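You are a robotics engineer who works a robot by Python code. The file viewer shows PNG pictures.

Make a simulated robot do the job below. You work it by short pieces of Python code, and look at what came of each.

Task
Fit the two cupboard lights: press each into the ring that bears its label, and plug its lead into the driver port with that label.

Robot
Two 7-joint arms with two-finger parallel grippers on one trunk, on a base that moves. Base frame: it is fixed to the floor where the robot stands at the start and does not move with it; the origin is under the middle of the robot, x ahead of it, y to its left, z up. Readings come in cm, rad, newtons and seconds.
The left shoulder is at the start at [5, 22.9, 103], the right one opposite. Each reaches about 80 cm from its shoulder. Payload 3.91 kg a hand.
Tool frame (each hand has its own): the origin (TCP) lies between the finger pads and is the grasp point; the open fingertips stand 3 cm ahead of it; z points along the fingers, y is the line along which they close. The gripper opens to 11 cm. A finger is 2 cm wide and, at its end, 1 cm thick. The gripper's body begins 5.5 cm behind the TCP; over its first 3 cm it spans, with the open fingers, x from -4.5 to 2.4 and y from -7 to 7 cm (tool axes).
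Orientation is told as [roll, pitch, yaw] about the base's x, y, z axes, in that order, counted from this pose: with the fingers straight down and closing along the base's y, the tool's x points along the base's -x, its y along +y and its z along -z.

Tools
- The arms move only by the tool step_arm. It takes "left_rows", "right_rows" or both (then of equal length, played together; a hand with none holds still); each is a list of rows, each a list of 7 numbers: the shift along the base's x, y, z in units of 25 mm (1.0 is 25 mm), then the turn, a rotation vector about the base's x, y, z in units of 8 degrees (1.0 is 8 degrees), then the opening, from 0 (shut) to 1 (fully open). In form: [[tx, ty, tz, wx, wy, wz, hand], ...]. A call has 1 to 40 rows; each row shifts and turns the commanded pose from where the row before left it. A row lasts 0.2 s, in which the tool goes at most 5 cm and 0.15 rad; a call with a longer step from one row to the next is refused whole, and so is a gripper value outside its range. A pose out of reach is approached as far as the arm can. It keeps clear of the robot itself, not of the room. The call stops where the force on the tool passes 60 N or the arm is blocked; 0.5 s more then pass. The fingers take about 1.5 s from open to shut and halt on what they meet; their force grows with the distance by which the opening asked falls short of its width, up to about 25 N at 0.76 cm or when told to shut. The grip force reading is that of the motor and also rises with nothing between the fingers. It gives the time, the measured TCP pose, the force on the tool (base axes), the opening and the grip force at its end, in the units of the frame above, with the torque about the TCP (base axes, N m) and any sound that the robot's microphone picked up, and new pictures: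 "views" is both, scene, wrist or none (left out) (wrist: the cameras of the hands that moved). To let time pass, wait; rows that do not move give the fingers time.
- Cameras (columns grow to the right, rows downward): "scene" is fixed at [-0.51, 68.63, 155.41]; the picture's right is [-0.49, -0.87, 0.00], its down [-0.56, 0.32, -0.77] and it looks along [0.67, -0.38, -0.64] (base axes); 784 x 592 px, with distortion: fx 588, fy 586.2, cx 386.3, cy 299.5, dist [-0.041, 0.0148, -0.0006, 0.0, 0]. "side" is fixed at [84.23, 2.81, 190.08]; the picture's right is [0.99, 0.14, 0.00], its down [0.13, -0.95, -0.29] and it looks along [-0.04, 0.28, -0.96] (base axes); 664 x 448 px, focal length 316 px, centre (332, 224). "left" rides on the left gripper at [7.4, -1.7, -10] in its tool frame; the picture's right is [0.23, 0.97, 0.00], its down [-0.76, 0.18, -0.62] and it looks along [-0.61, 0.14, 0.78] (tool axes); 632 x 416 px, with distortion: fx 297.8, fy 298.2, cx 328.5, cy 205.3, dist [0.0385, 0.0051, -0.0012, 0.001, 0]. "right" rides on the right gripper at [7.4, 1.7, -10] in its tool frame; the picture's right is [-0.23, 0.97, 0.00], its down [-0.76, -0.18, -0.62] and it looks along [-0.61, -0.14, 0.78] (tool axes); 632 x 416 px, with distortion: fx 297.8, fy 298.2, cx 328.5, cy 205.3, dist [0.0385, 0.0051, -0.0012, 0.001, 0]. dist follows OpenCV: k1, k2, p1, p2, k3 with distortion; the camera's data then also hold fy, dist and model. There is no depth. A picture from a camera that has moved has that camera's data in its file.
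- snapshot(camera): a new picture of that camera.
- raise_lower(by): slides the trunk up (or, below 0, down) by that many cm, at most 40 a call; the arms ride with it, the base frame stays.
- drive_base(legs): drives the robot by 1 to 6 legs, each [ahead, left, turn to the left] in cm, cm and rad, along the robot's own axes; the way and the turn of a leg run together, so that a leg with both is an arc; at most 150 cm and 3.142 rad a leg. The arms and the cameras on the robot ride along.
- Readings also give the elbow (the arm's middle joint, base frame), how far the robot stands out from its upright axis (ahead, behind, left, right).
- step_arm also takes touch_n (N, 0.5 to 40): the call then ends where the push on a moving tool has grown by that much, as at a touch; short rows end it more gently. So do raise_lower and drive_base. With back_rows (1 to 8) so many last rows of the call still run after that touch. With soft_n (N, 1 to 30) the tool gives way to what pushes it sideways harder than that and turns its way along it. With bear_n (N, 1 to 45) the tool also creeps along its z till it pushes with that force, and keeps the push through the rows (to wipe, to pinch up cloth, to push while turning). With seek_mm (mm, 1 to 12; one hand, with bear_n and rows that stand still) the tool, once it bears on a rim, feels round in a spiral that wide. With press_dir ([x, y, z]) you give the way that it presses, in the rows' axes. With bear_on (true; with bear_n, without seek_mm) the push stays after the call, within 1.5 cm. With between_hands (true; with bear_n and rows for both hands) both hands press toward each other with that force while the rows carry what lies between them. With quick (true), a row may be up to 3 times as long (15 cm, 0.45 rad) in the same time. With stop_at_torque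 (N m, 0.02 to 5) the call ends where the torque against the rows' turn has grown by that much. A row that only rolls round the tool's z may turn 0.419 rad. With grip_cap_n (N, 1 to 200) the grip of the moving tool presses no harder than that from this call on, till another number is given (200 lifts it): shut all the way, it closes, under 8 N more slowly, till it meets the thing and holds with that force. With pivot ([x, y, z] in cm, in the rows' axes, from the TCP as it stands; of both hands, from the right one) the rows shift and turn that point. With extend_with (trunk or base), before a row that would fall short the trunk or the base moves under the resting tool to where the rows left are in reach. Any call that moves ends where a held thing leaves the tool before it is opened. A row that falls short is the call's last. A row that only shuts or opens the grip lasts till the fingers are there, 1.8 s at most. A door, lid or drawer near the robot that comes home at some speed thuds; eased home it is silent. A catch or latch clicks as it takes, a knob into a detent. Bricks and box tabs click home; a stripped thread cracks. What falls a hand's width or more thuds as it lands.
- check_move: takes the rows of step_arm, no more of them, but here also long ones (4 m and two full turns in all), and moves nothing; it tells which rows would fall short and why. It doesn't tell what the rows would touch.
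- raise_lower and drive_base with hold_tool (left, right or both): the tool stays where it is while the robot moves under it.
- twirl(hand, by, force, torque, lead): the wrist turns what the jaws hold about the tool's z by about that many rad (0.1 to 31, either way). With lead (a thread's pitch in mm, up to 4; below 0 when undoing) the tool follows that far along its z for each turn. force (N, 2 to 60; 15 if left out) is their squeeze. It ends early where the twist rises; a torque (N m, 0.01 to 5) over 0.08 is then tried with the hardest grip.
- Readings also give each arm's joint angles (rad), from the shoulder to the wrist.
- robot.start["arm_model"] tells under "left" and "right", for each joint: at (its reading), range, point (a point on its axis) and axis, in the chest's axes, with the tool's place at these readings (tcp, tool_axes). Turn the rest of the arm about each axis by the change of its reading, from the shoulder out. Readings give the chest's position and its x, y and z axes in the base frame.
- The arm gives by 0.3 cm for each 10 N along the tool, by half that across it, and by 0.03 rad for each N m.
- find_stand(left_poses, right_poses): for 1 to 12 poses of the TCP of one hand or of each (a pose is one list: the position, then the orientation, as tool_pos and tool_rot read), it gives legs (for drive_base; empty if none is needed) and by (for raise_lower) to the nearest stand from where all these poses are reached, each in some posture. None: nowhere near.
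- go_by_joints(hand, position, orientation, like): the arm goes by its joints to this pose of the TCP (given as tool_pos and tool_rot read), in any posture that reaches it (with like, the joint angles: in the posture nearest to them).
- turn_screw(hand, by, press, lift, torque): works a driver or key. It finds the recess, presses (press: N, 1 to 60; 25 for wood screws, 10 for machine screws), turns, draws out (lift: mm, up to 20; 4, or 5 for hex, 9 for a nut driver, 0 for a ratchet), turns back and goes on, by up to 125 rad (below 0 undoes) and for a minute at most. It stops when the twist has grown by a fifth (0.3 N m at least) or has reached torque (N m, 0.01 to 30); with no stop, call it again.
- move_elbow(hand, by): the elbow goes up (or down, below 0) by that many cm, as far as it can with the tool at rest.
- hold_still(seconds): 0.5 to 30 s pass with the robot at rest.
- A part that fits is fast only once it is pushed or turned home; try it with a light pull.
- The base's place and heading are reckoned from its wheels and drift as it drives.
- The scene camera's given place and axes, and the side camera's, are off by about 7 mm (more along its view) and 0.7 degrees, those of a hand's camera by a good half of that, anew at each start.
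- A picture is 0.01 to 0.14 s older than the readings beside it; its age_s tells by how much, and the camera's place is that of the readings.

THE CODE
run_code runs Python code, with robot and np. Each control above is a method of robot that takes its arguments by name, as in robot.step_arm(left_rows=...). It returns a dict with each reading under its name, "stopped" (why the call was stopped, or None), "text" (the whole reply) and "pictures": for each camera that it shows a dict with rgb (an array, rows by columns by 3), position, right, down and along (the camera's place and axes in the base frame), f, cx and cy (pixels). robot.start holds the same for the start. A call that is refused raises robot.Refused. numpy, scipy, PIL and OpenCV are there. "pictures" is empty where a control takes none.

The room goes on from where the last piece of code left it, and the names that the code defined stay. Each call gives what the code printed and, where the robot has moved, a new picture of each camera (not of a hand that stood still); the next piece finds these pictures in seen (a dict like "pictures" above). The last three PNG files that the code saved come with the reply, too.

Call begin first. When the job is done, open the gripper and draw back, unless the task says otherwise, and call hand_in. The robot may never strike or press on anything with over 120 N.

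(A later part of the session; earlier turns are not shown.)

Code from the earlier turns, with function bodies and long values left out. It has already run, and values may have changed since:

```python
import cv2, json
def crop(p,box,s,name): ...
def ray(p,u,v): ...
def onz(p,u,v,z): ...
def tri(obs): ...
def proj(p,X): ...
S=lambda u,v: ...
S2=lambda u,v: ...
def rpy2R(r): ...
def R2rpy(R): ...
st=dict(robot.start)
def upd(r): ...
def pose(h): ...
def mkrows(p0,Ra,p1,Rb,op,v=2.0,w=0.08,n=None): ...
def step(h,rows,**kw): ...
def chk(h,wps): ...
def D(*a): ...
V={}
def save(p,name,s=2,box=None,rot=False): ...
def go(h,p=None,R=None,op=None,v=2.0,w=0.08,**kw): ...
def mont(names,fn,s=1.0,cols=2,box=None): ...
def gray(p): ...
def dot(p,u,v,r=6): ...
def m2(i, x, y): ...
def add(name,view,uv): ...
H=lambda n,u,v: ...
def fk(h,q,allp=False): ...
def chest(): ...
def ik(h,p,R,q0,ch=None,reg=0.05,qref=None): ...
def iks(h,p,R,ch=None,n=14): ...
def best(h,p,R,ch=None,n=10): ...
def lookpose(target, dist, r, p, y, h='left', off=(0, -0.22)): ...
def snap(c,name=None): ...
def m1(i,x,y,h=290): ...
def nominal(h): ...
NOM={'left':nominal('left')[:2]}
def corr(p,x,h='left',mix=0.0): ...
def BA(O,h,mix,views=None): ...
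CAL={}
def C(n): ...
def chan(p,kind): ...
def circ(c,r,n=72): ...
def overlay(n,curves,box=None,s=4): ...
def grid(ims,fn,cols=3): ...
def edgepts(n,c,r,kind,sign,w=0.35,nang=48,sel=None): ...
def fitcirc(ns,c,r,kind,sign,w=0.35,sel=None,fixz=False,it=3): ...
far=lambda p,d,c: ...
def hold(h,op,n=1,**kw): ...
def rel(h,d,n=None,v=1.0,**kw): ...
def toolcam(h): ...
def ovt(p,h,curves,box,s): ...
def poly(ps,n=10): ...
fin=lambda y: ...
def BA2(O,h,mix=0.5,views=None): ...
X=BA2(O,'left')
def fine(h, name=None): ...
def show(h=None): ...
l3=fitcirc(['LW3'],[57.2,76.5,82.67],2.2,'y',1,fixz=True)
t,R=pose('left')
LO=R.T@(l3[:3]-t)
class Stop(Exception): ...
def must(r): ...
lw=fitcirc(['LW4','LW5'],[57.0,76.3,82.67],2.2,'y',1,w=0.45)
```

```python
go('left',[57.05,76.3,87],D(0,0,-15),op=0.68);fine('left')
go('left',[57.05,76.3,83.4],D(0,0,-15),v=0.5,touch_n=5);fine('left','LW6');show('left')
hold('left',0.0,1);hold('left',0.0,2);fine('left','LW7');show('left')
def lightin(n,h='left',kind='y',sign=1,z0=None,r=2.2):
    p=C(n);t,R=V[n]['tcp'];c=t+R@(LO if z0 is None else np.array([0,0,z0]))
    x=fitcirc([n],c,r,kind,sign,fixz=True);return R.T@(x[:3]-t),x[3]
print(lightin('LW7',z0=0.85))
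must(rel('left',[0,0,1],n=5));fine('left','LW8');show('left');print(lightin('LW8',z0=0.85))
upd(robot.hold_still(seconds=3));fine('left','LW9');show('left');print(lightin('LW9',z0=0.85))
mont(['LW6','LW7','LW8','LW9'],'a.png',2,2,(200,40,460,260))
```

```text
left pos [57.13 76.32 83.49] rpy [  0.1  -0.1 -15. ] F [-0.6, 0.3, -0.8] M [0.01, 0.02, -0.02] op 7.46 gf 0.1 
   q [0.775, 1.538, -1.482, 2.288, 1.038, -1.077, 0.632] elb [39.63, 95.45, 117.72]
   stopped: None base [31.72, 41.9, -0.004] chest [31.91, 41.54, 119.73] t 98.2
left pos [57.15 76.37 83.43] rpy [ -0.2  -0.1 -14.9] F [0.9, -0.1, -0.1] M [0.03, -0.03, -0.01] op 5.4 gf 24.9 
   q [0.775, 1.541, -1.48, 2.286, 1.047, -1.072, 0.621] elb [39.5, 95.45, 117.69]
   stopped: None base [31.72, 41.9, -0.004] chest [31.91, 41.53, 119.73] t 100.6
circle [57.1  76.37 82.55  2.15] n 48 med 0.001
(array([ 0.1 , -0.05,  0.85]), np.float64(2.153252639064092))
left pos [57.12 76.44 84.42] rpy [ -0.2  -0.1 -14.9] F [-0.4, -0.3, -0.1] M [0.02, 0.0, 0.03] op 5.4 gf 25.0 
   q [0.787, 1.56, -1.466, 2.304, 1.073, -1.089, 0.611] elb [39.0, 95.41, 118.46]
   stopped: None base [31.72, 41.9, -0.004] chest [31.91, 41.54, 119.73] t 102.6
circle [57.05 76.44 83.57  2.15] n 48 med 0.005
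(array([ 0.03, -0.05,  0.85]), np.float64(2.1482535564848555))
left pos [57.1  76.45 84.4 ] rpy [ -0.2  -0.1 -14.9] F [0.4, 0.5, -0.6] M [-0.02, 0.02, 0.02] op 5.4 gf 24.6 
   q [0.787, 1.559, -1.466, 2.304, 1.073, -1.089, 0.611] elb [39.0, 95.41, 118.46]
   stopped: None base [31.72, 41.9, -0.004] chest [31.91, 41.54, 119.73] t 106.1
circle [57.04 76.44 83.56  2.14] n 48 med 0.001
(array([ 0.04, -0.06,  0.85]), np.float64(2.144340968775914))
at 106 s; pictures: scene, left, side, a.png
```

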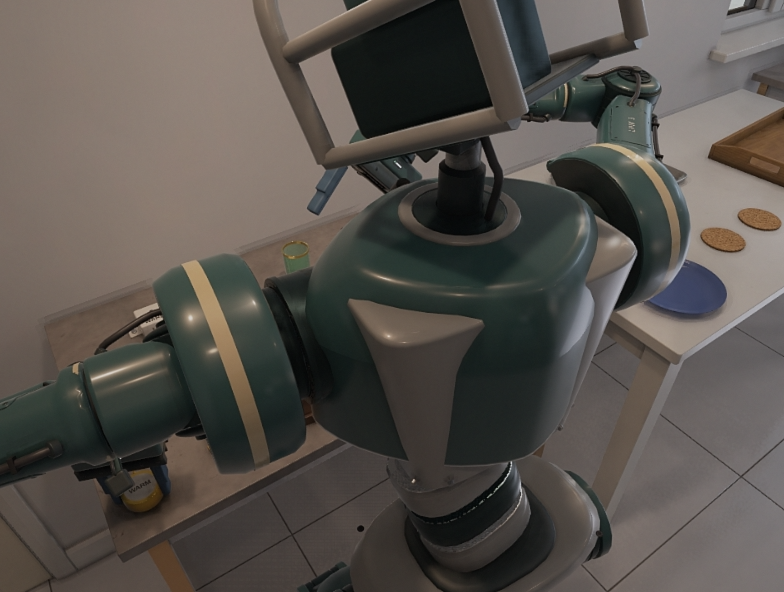

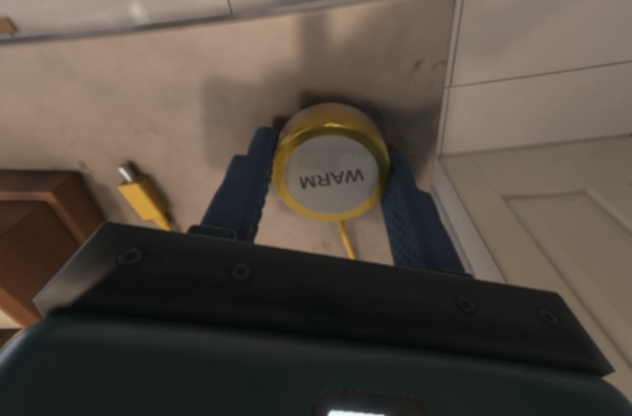

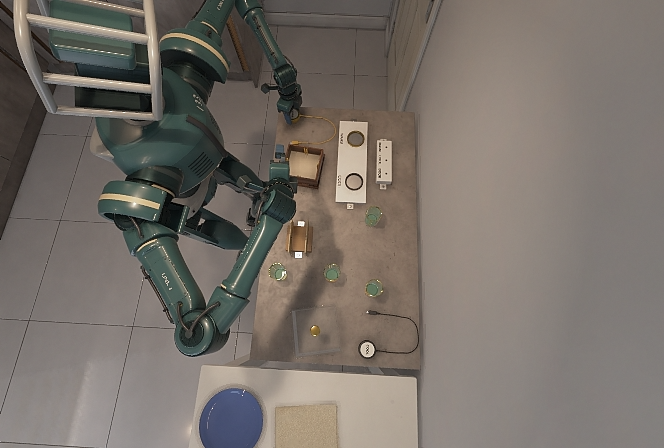

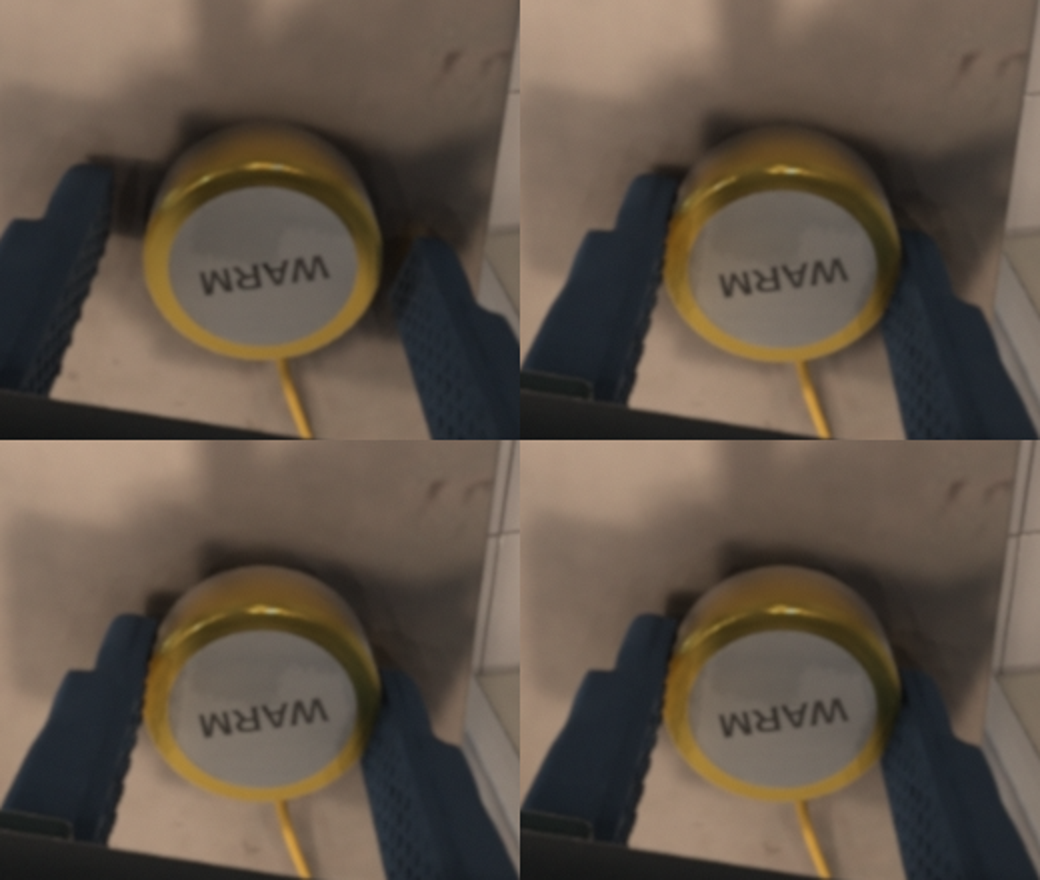

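```python
def ell(n,kind='y',sign=1,z0=0.85,r=2.15):
    t,R=V[n]['tcp'];E=edgepts(n,t+R@np.array([0.03,-0.03,z0]),r,kind,sign,0.35,96)
    (cx,cy),(a,b),an=cv2.fitEllipse(E.astype(np.float32));return np.array([cx,cy,a,b,an])
upd(robot.hold_still(seconds=10));fine('left','LW10');show('left')
for n in['LW7','LW8','LW9','LW10']: print(n,ell(n))
for n in['LW2','LW3']: print(n,ell(n,z0=1.5))
```

```text
left pos [57.1  76.45 84.4 ] rpy [ -0.2  -0.1 -14.9] F [-0.7, 0.1, -0.7] M [0.02, 0.0, -0.02] op 5.4 gf 25.1 
   q [0.787, 1.559, -1.466, 2.304, 1.073, -1.089, 0.611] elb [39.0, 95.41, 118.46]
   stopped: None base [31.72, 41.9, -0.004] chest [31.91, 41.54, 119.73] t 116.6
LW7 [330.7  173.9   80.02  95.21  88.11]
LW8 [330.67 173.87  80.01  95.36  88.14]
LW9 [330.63 173.85  79.99  95.29  88.51]
LW10 [330.63 173.87  80.01  95.27  88.23]
LW2 [331.59 167.27  78.78  91.17  88.15]
LW3 [330.31 167.    78.55  91.69  87.91]
at 117 s; pictures: scene, side
```

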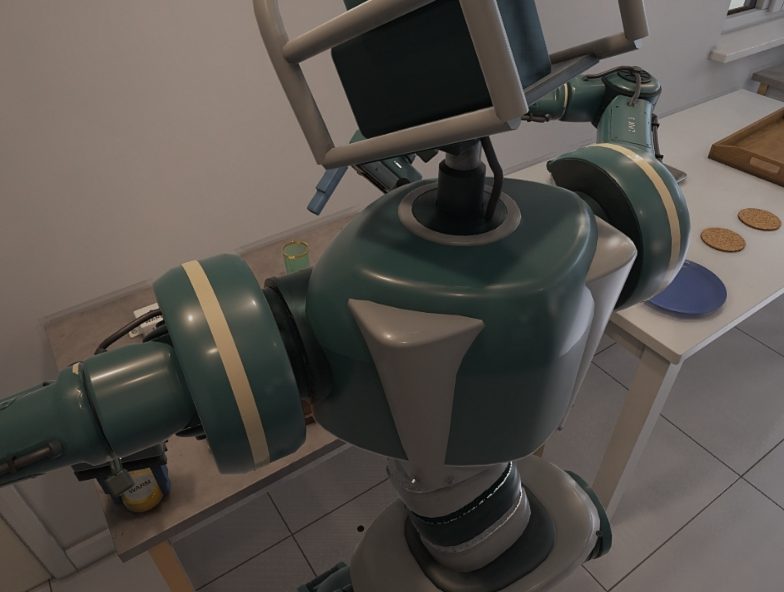

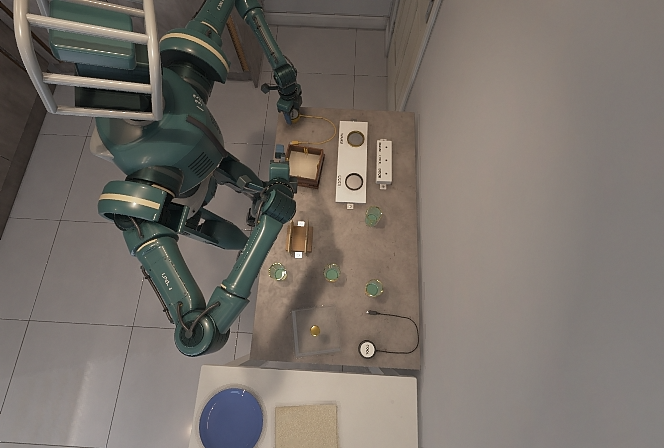

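```python
must(go('left',[58,76,87],D(0,0,-15),v=0.7));fine('left','a');V['La']=V['a'];print(ell('La'))
must(go('left',[63,75,93],D(0,0,-15),v=1));fine('left','La');print(ell('La'));snap('right','Ra')
must(go('left',[68,73,101],D(0,0,0),v=1));fine('left','Lb');print(ell('Lb'));snap('right','Rb');show('left')
mont(['La','Ra','Lb','Rb'],'a.png',1.3,2,(0,0,632,300))
```

```text
[330.77 173.75  79.93  94.8   89.48]
[330.75 173.77  80.11  95.36  89.37]
[330.97 173.71  80.62  94.99  88.95]
left pos [ 67.95  73.1  101.  ] rpy [-0.   0.1 -0.2] F [0.1, -0.6, -0.6] M [-0.03, 0.03, -0.01] op 5.4 gf 24.7 
   q [1.15, 1.306, -1.105, 2.164, 1.518, -1.679, 0.829] elb [46.62, 94.0, 116.68]
   stopped: None base [31.72, 41.9, -0.004] chest [31.87, 41.51, 120.11] t 123.7
at 124 s; pictures: scene, left, side, a.png
```

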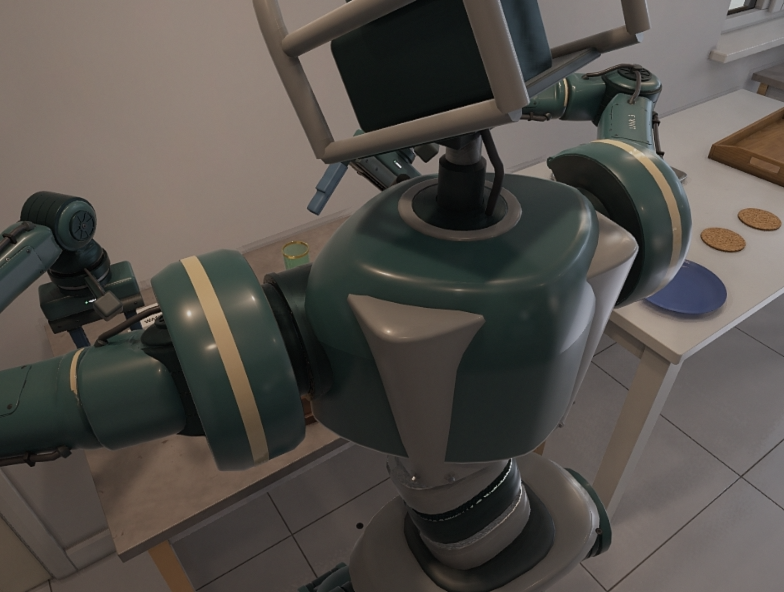

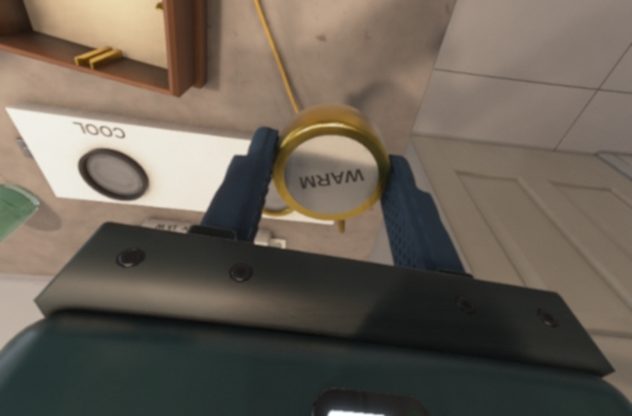

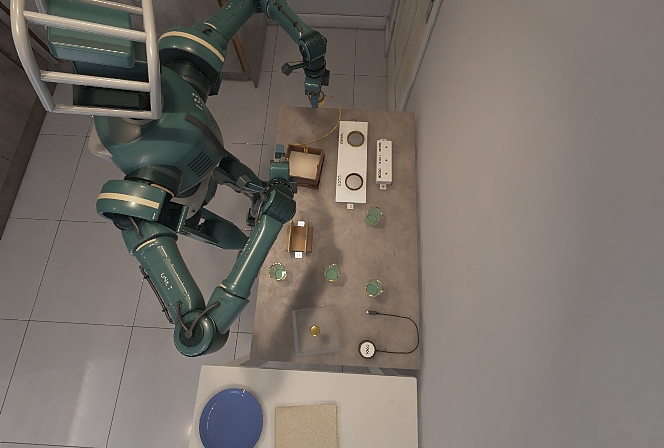

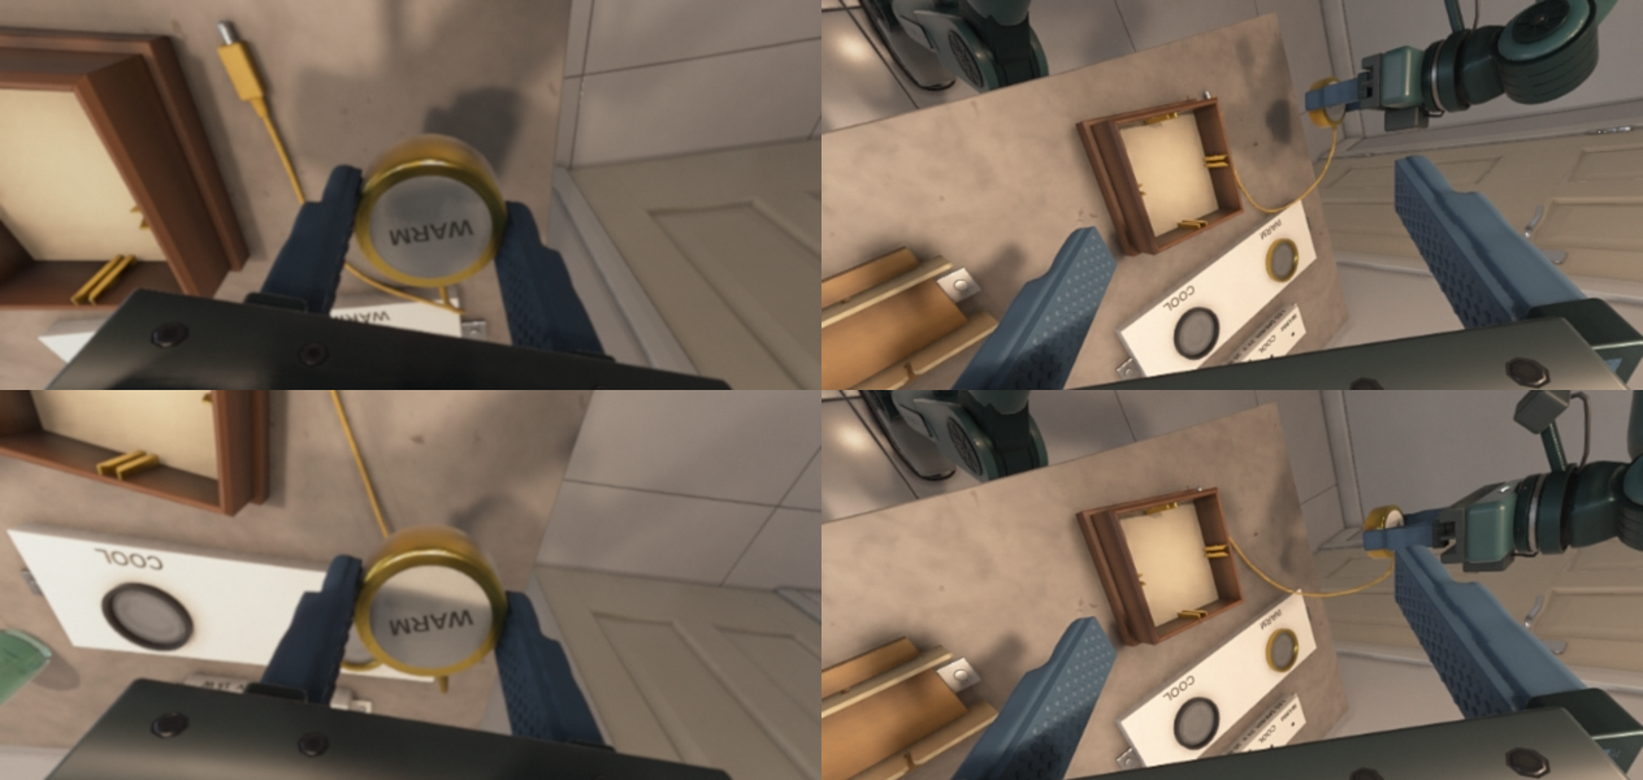

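```python
print(chk('left',[([76,73,102],D(0,0,75)),([83.15,69.6,95],D(0,0,75)),([83.15,69.6,85],D(0,0,75))]))
must(go('left',[76,73,102],D(0,0,75),v=1,w=0.06));fine('left','La');print(ell('La'));snap('right','Ra')
must(go('left',[83.15,69.6,93],D(0,0,75),v=1));fine('left','Lb');print(ell('Lb'));snap('right','Rb');show('left')
mont(['La','Ra','Lb','Rb'],'a.png',1.3,2,(0,0,632,300))
```

```text
every row is in reach
[330.55 173.96  80.81  96.67  88.95]
[330.63 174.    80.88  96.57  89.26]
left pos [83.14 69.6  93.09] rpy [-0.1 -0.3 74.8] F [-0.1, 0.4, -0.4] M [0.04, 0.01, -0.01] op 5.4 gf 24.9 
   q [1.169, 0.829, -1.227, 1.515, 1.297, -1.595, 1.946] elb [57.99, 85.82, 112.04]
   stopped: None base [31.72, 41.9, -0.004] chest [31.97, 41.58, 120.02] t 132.4
at 133 s; pictures: scene, left, side, a.png
```

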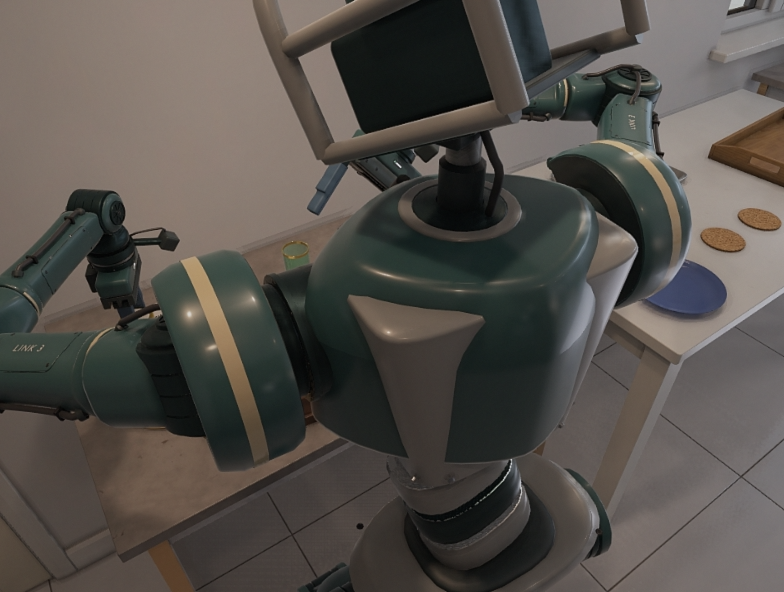

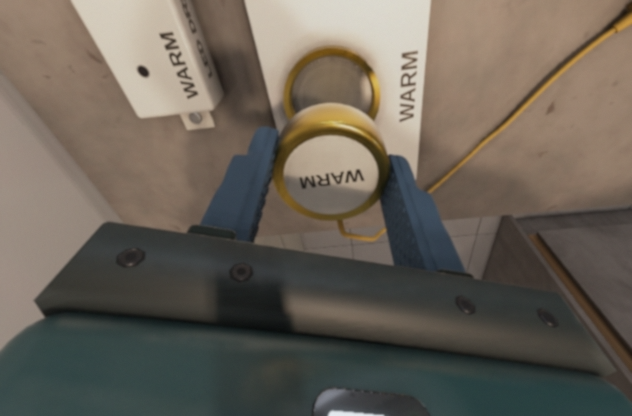

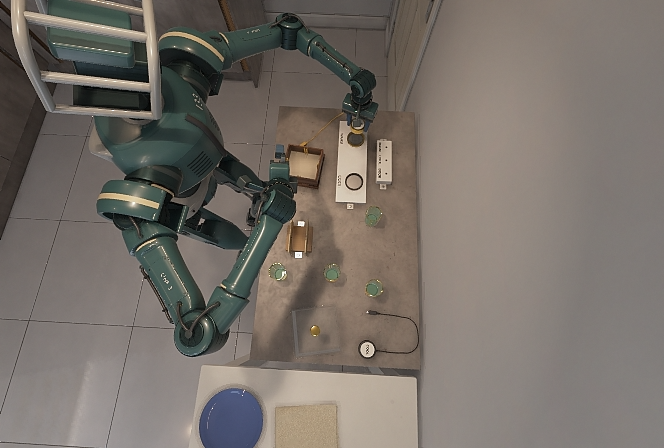

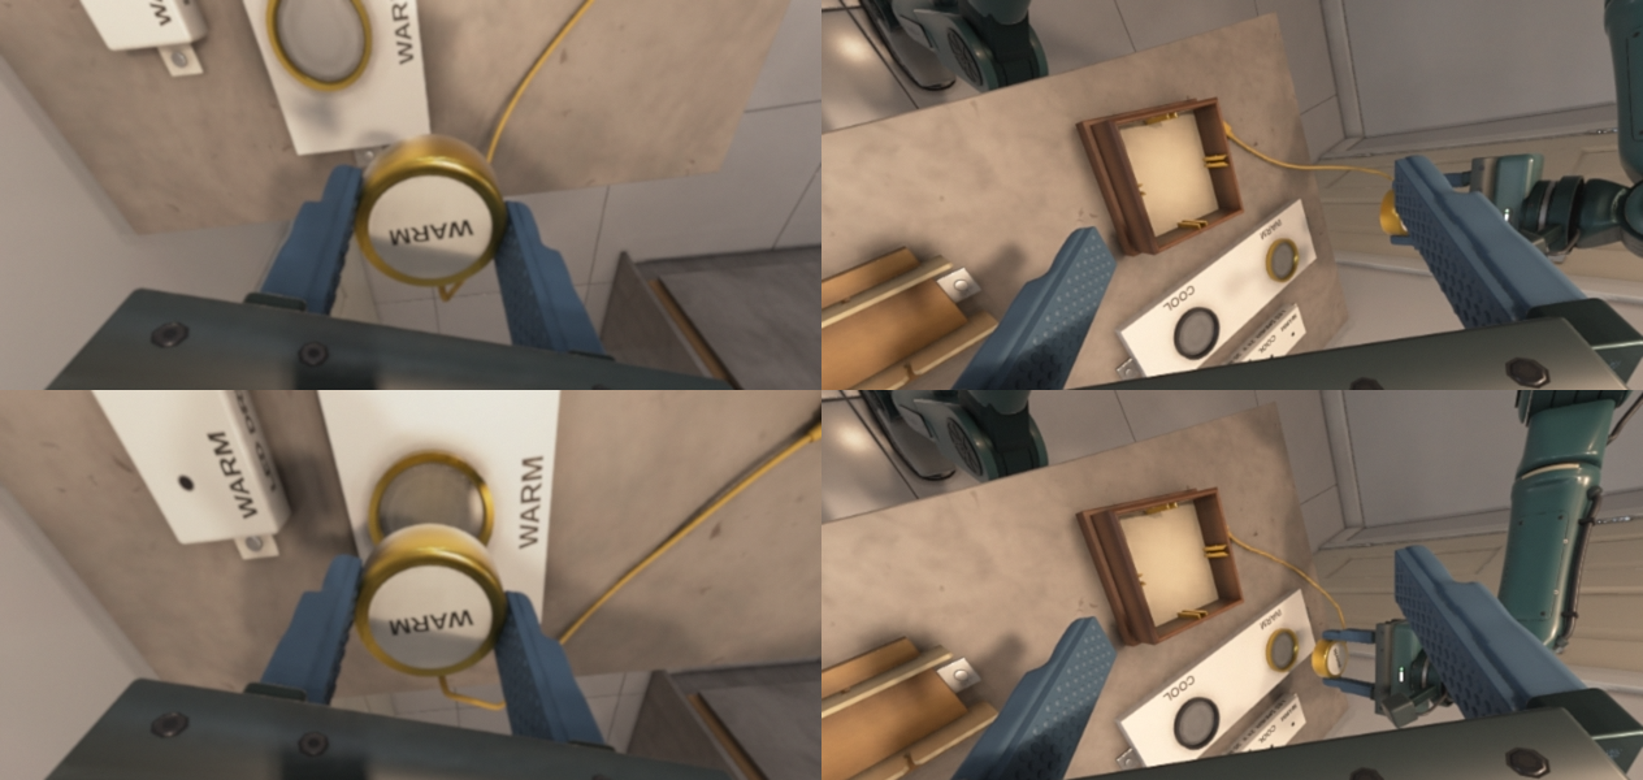

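```python
RW=np.array([83.16,69.61,82.5])
LOW=np.array([0.04,-0.05,3.12])
def aim(h,target,off,R): return np.array(target)-R@off
ims=[overlay('Lb',[circ(RW,3.37),circ(RW,2.9)])]
R=D(0,0,75)
must(go('left',aim('left',RW+[0,0,2.5],LOW,R),R,v=0.8));fine('left','Lc');show('left')
ims.append(overlay('Lc',[circ(RW,3.37),circ(RW,2.9)]))
must(go('left',aim('left',RW+[0,0,0.5],LOW,R),R,v=0.4,touch_n=4));fine('left','Ld');show('left')
ims.append(overlay('Ld',[circ(RW,3.37),circ(RW,2.9)]))
grid(ims,'a.png')
for n in['Lb','Lc']: print(n,'port',onz(C(n),*dot(V[n],*proj(C(n),X['pW'])[0],r=9),83.09),X['pW'])
```

```text
left pos [83.18 69.71 88.1 ] rpy [ 0.1  0.2 75.3] F [-0.3, 0.4, -0.3] M [0.0, -0.05, -0.03] op 5.4 gf 25.3 
   q [1.119, 0.812, -1.285, 1.456, 1.276, -1.485, 1.93] elb [57.55, 85.54, 110.48]
   stopped: None base [31.72, 41.9, -0.004] chest [31.81, 41.58, 119.68] t 135.3
left pos [83.18 69.65 86.08] rpy [-0.3  0.  74.7] F [-0.3, 0.6, -0.6] M [0.02, 0.0, 0.0] op 5.4 gf 24.9 
   q [1.086, 0.798, -1.293, 1.433, 1.25, -1.443, 1.918] elb [57.68, 85.21, 109.23]
   stopped: None base [31.72, 41.9, -0.004] chest [31.81, 41.58, 119.68] t 137.5
Lb port [95.01 67.21 83.09] [95.1  67.15 83.09]
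Lc port [95.03 67.23 83.09] [95.1  67.15 83.09]
at 137 s; pictures: scene, left, side, a.png
```

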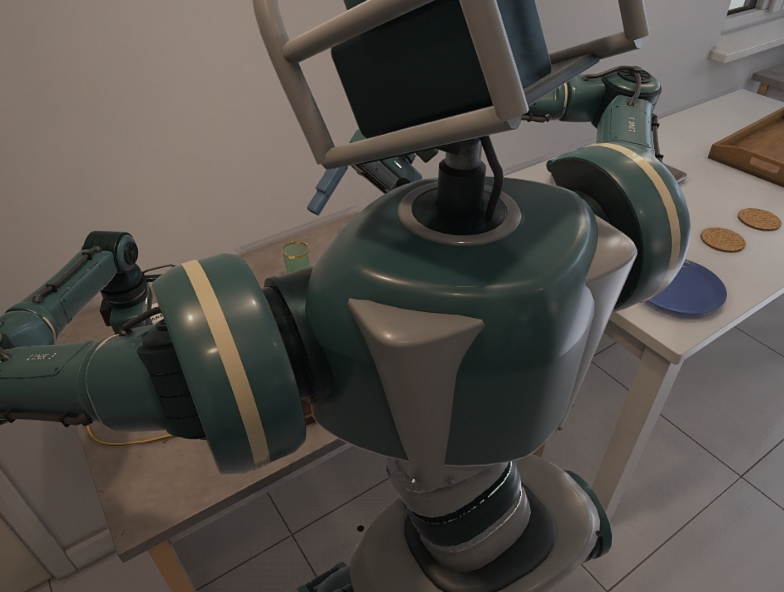

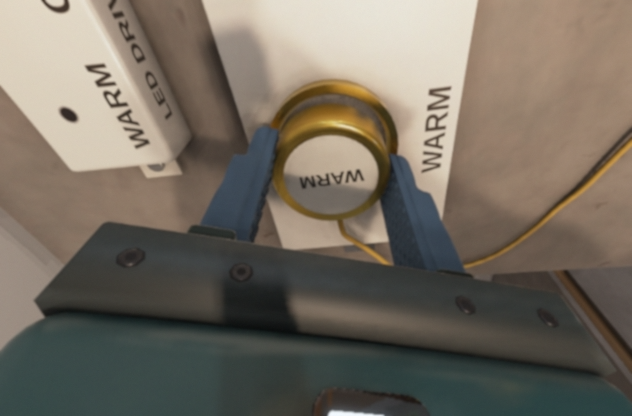

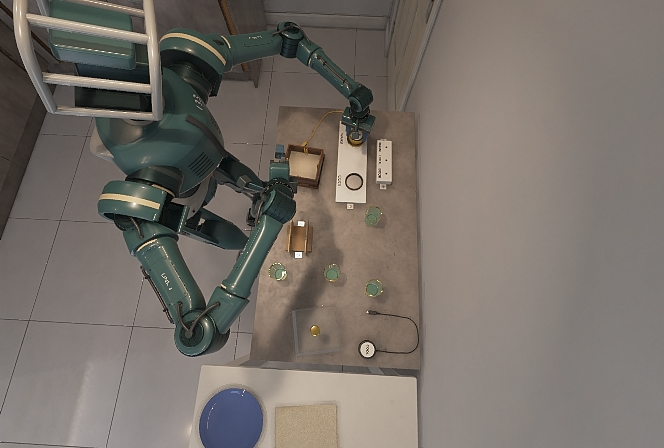

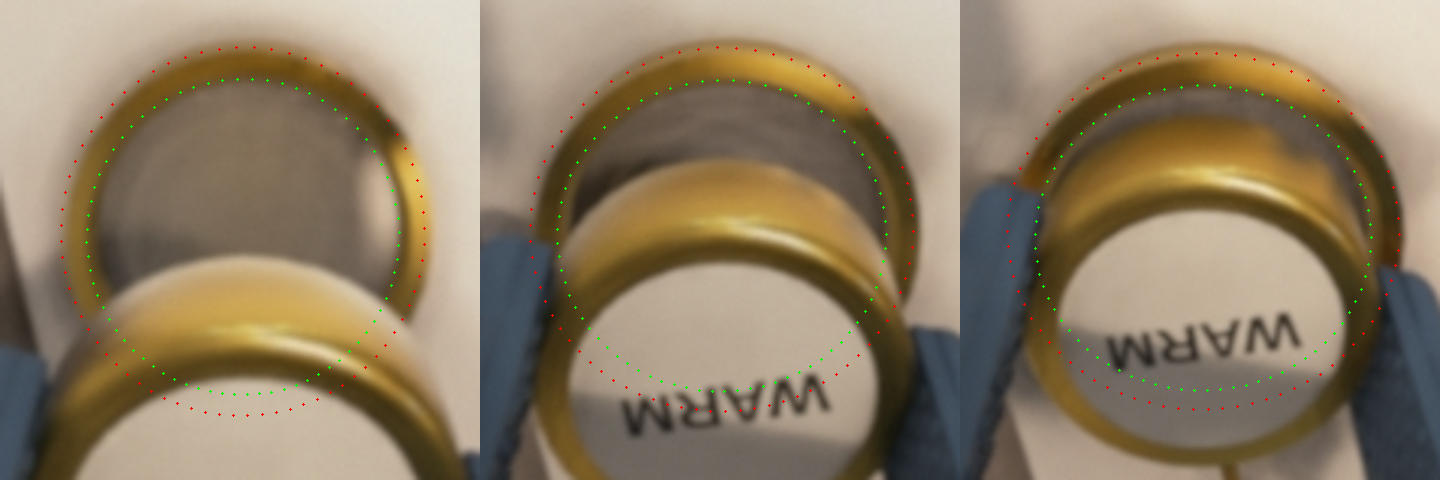

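```python
rel('left',[-0.08,0,0])
r=rel('left',[0,0,-1.3],n=16,touch_n=6);print([l for l in r['text'].split('\n') if 'sound' in l or 'click' in l or 'stop' in l])
fine('left','Le');show('left');print(ell('Le'))
grid([overlay('Le',[circ(RW,3.37),circ(RW,2.9)])],'a.png',1)
```

```text
STOP stopped in row 11 (left hand): the force on the tool changed by as much as was asked; the commanded pose now lies on the row's line, as far along as the tool got
["stopped in row 11 (left hand): the force on the tool changed by as much as was asked; the commanded pose now lies on the row's line, as far along as the tool got"]
left pos [83.11 69.52 85.63] rpy [-0.2  0.  74.8] F [-0.7, 0.5, 0.2] M [-0.05, 0.03, 0.04] op 5.4 gf 24.3 
   q [1.077, 0.794, -1.293, 1.429, 1.244, -1.436, 1.918] elb [57.82, 85.25, 109.24]
   stopped: None base [31.72, 41.9, -0.004] chest [31.8, 41.57, 119.68] t 141.0
[330.62 173.94  80.88  96.4   88.87]
at 141 s; pictures: scene, left, side, a.png
```

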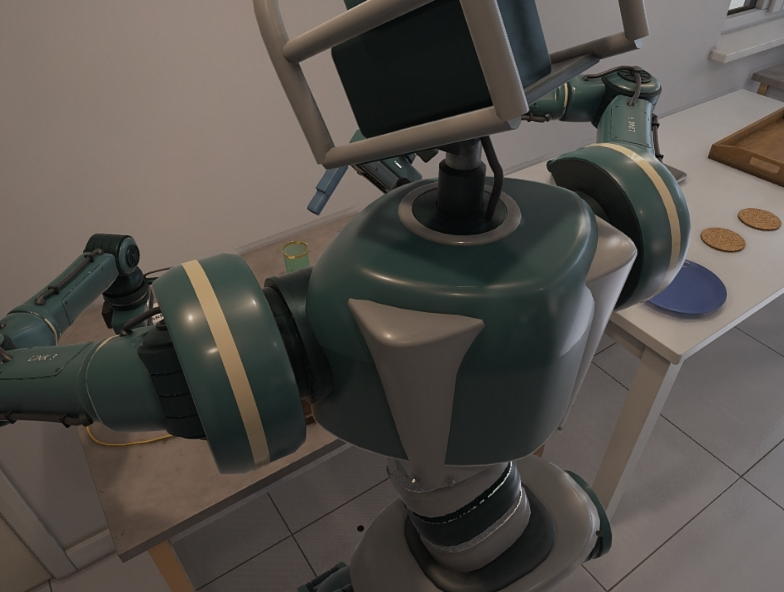

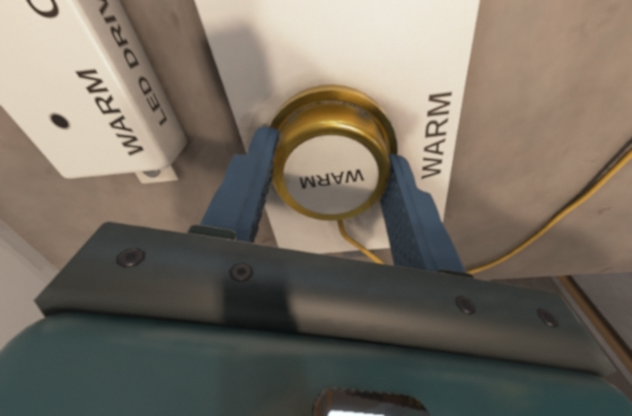

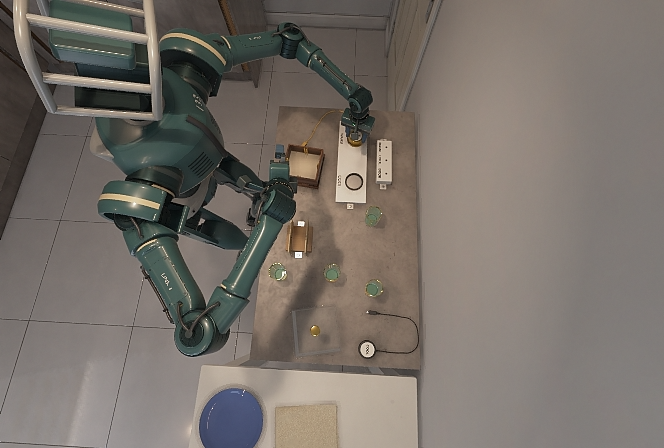

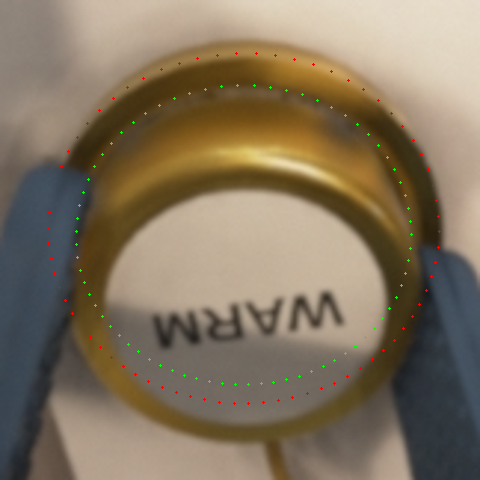

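```python
def msg(r): print([l for l in r['text'].split('\n') if not l.startswith(('left_','right_','trunk','robot x','stands','chest','clock','left joints','right joints'))])
r=upd(robot.hold_still(seconds=1.5));F0=np.array(r['left_force']);M0=np.array(r['left_moment']);print(F0,M0)
r=hold('left',0,10,bear_n=8,bear_on=True);msg(r);show('left')
r=upd(robot.hold_still(seconds=1.5));msg(r);show('left')
p=snap('left','Lf');print(ell('Lf'))
```

```text
[ 0.4 -0.3  0.4] [0.03 0.01 0.02]
[]
left pos [83.14 69.52 85.63] rpy [-0.1  0.  74.8] F [-1.5, 0.2, 6.3] M [0.05, 0.21, 0.01] op 5.4 gf 25.4 
   q [1.077, 0.791, -1.293, 1.422, 1.244, -1.44, 1.915] elb [57.61, 85.24, 108.96]
   stopped: None base [31.72, 41.9, -0.004] chest [31.74, 41.54, 119.68] t 144.6
[]
left pos [83.14 69.52 85.63] rpy [-0.1  0.  74.8] F [-1.2, -0.2, 7.3] M [0.05, 0.25, 0.02] op 5.4 gf 25.0 
   q [1.077, 0.791, -1.293, 1.422, 1.244, -1.44, 1.915] elb [57.61, 85.24, 108.96]
   stopped: None base [31.72, 41.9, -0.004] chest [31.74, 41.54, 119.68] t 146.1
[330.67 173.97  80.87  96.33  89.1 ]
at 146 s; pictures: scene, side
```

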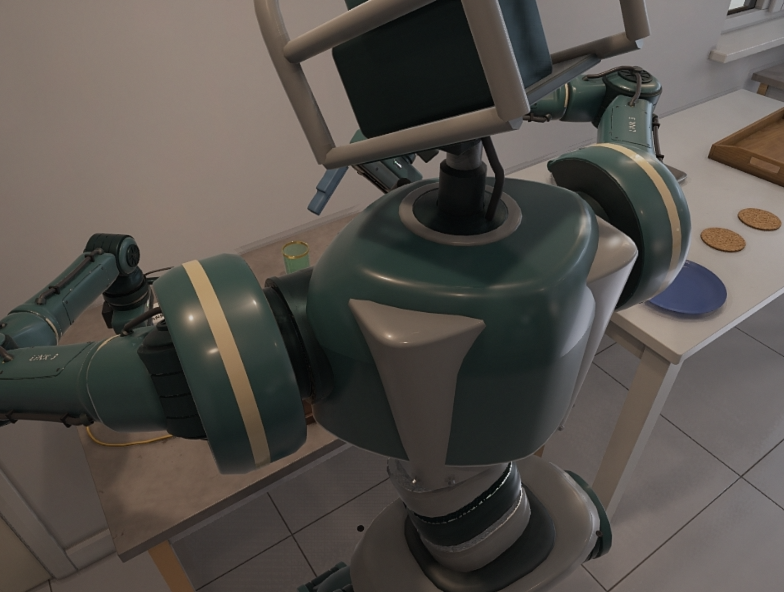

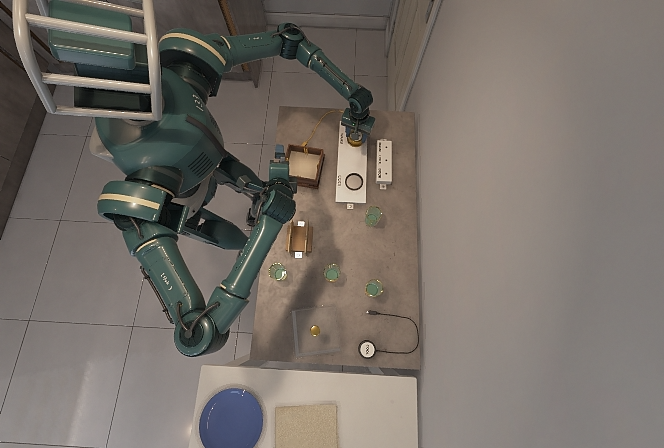

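```python
def contact(h,rz):
    F=np.array(st[h+'_force']);M=np.array(st[h+'_moment'])
    return np.array([(rz/100*F[0]-M[1])/F[2],(M[0]+rz/100*F[1])/F[2]])*100
rel('left',[0,0,0.45],n=3);rel('left',[0.16,-0.02,0]);fine('left');show('left')
r=hold('left',0,10,bear_n=8,bear_on=True);msg(r)
r=upd(robot.hold_still(seconds=1.5));msg(r);show('left');print(contact('left',-3.1))
p=snap('left','Lf');print(ell('Lf'))
```

```text
left pos [83.   69.54 85.64] rpy [-0.1  0.1 74.8] F [-2.0, -1.6, -0.3] M [-0.02, 0.11, 0.04] op 5.4 gf 25.4 
   q [1.075, 0.792, -1.29, 1.424, 1.246, -1.44, 1.915] elb [57.7, 84.87, 109.07]
   stopped: None base [31.72, 41.9, -0.004] chest [31.78, 41.56, 119.68] t 147.9
[]
[]
left pos [83.12 69.56 85.67] rpy [-0.1  0.1 74.8] F [-2.5, -2.1, 7.2] M [0.06, 0.21, 0.03] op 5.4 gf 25.4 
   q [1.073, 0.789, -1.288, 1.419, 1.244, -1.442, 1.913] elb [57.74, 84.8, 109.16]
   stopped: None base [31.72, 41.9, -0.004] chest [31.78, 41.54, 119.61] t 151.6
[-1.84  1.74]
[330.61 173.99  80.74  96.38  89.49]
at 152 s; pictures: scene, side
```

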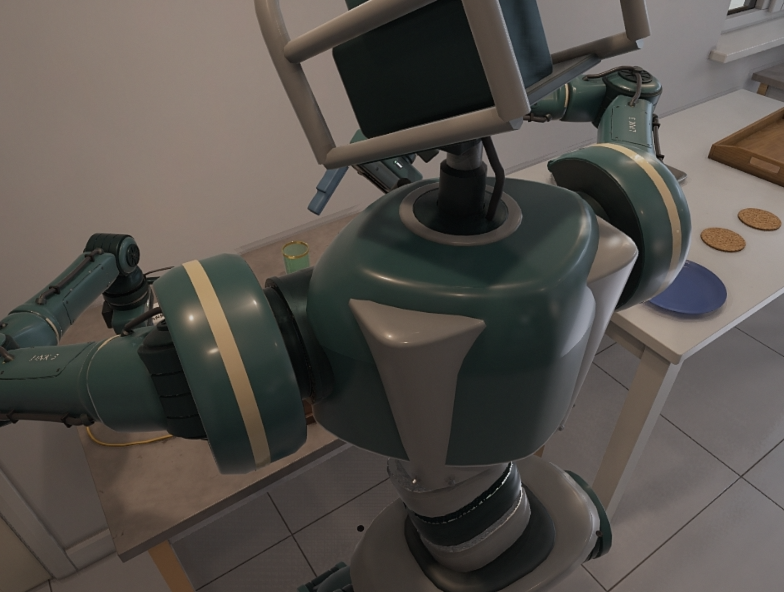

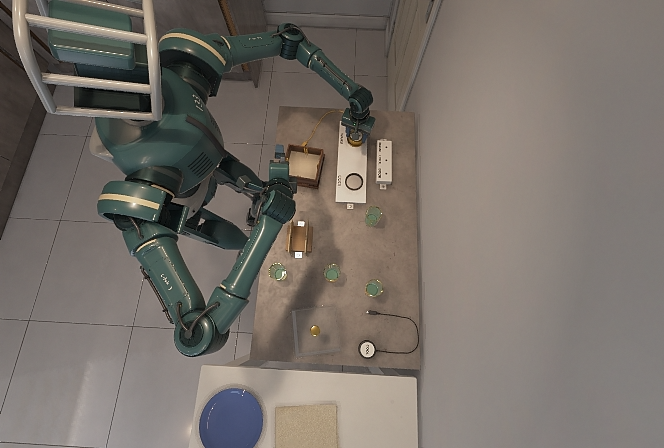

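```python
NOM['right']=(np.c_[[-.2255,.9742,0],[-.7622,-.1764,-.6229],[-.6068,-.1405,.7823]],np.array([7.35,1.74,-10.05]))
print(nominal('right'))
a=NOM['left'][0];Mx=np.diag([1,-1,1]);NOM['right']=(Mx@a@np.diag([-1,1,1]),Mx@NOM['left'][1]);print(NOM['right'])
CAL['right']=np.zeros(6)
pR,RR=lookpose([83,69.6,83],26,0,-25,75,h='right');print(pR,pR+RR@np.array([7.4,1.7,-10]))
print(chk('right',[([74,45,105],D(20,-10,40)),(pR,RR)]))
pR2,RR2=lookpose([83,69.6,83],28,0,-25,45,h='right');print(pR2,pR2+RR2@np.array([7.4,1.7,-10]))
print(chk('right',[([70,45,105],D(20,-10,40)),(pR2,RR2)]))
save(V['Lf'],'a.png',7,(250,65,420,235))
```

```text
(array([[-0.23, -0.76, -0.61],
       [ 0.97, -0.18, -0.14],
       [ 0.  , -0.62,  0.78]]), array([ 7.37,  1.63, -9.8 ]), array([[0.  , 0.  , 0.  , 0.04],
       [0.  , 0.  , 0.  , 0.01],
       [0.  , 0.  , 0.  , 0.08]]))
(array([[-0.23, -0.76, -0.61],
       [ 0.97, -0.18, -0.14],
       [-0.  , -0.62,  0.78]]), array([  7.35,   1.77, -10.06]))
[79.82 61.02 93.42] [75.35 50.9  99.36]
right hand would fall short: row 15, 16 (row 15: joint 7 at its end (1 is at the shoulder); short by 2.7 cm and 0.087 rad; another posture of the arm reaches the last pose; with extend_with the robot looks for a place from which the rows are in reach)
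[74.72 62.81 94.68] [ 65.79  56.28 100.62]
every row is in reach
at 152 s; pictures: scene, side, a.png
```

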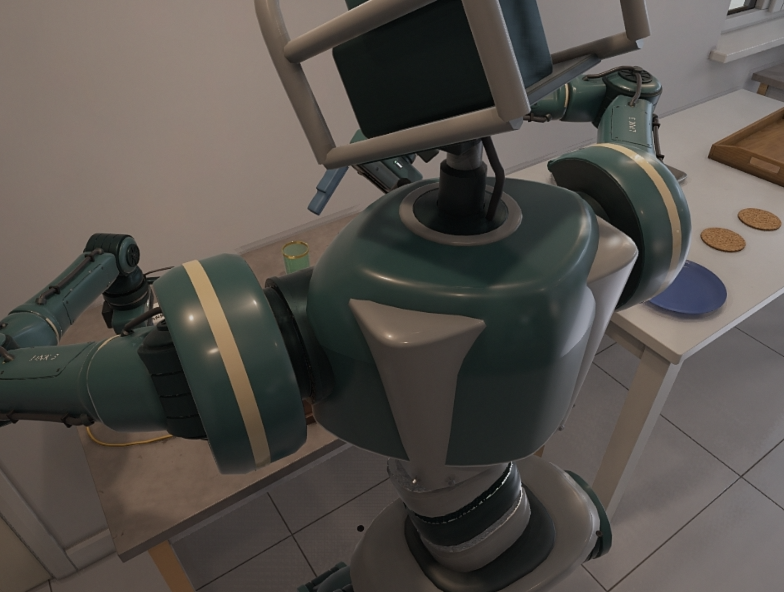

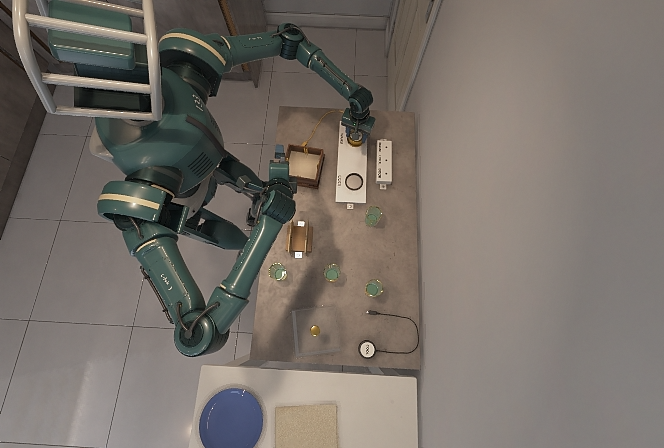

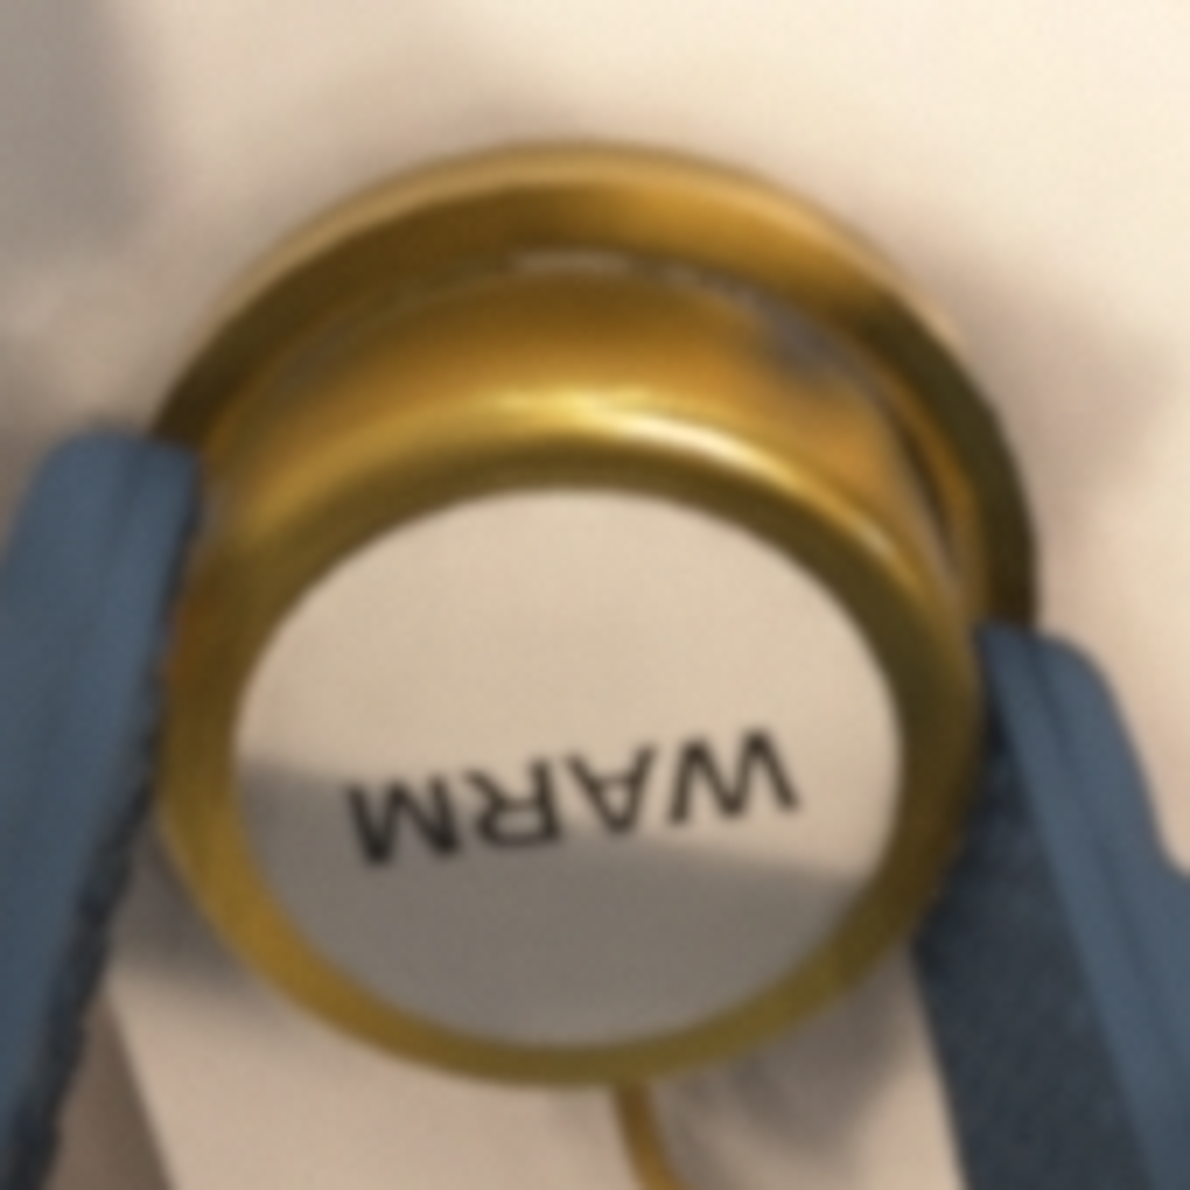

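```python
pR=[71,51,96];RR=D(0,-52,55)
print(pR+RR@np.array([7.4,1.7,-10]),pR+RR@np.array([0,0,-19]))
t=chk('right',[([68,44,104],D(20,-25,35)),(pR,RR)]);print(t)
if 'every row' in t:
    go('right',[68,44,104],D(20,-25,35),op=0.5);go('right',pR,RR,v=1.5);p=fine('right','Rs');show()
    uv=proj(p,[83.1,69.6,83])[0];print(uv)
    save(p,'a.png',8,(int(uv[0]-70),int(uv[1]-55),int(uv[0]+70),int(uv[1]+65)))
```

```text
[62.47 41.79 96.33] [ 62.41  38.74 107.7 ]
every row is in reach
left pos [83.12 69.56 85.67] rpy [-0.1  0.1 74.8] F [-3.1, -1.3, 7.1] M [0.05, 0.21, 0.03] op 5.4 gf 25.5 
   q [1.075, 0.789, -1.288, 1.421, 1.244, -1.443, 1.913] elb [57.62, 84.92, 108.79]
right pos [71.1  50.88 95.92] rpy [  0.5 -51.9  54.6] F [-0.2, -0.2, 0.5] M [0.03, -0.02, 0.01] op 5.45 gf 0.0 
   q [1.438, 0.351, -1.857, 2.063, -2.712, 0.829, -1.899] elb [66.31, 9.54, 114.97]
   stopped: None base [31.72, 41.9, -0.004] chest [31.83, 41.56, 119.43] t 156.7
[341.66  85.78]
at 157 s; pictures: scene, right, side, a.png
```

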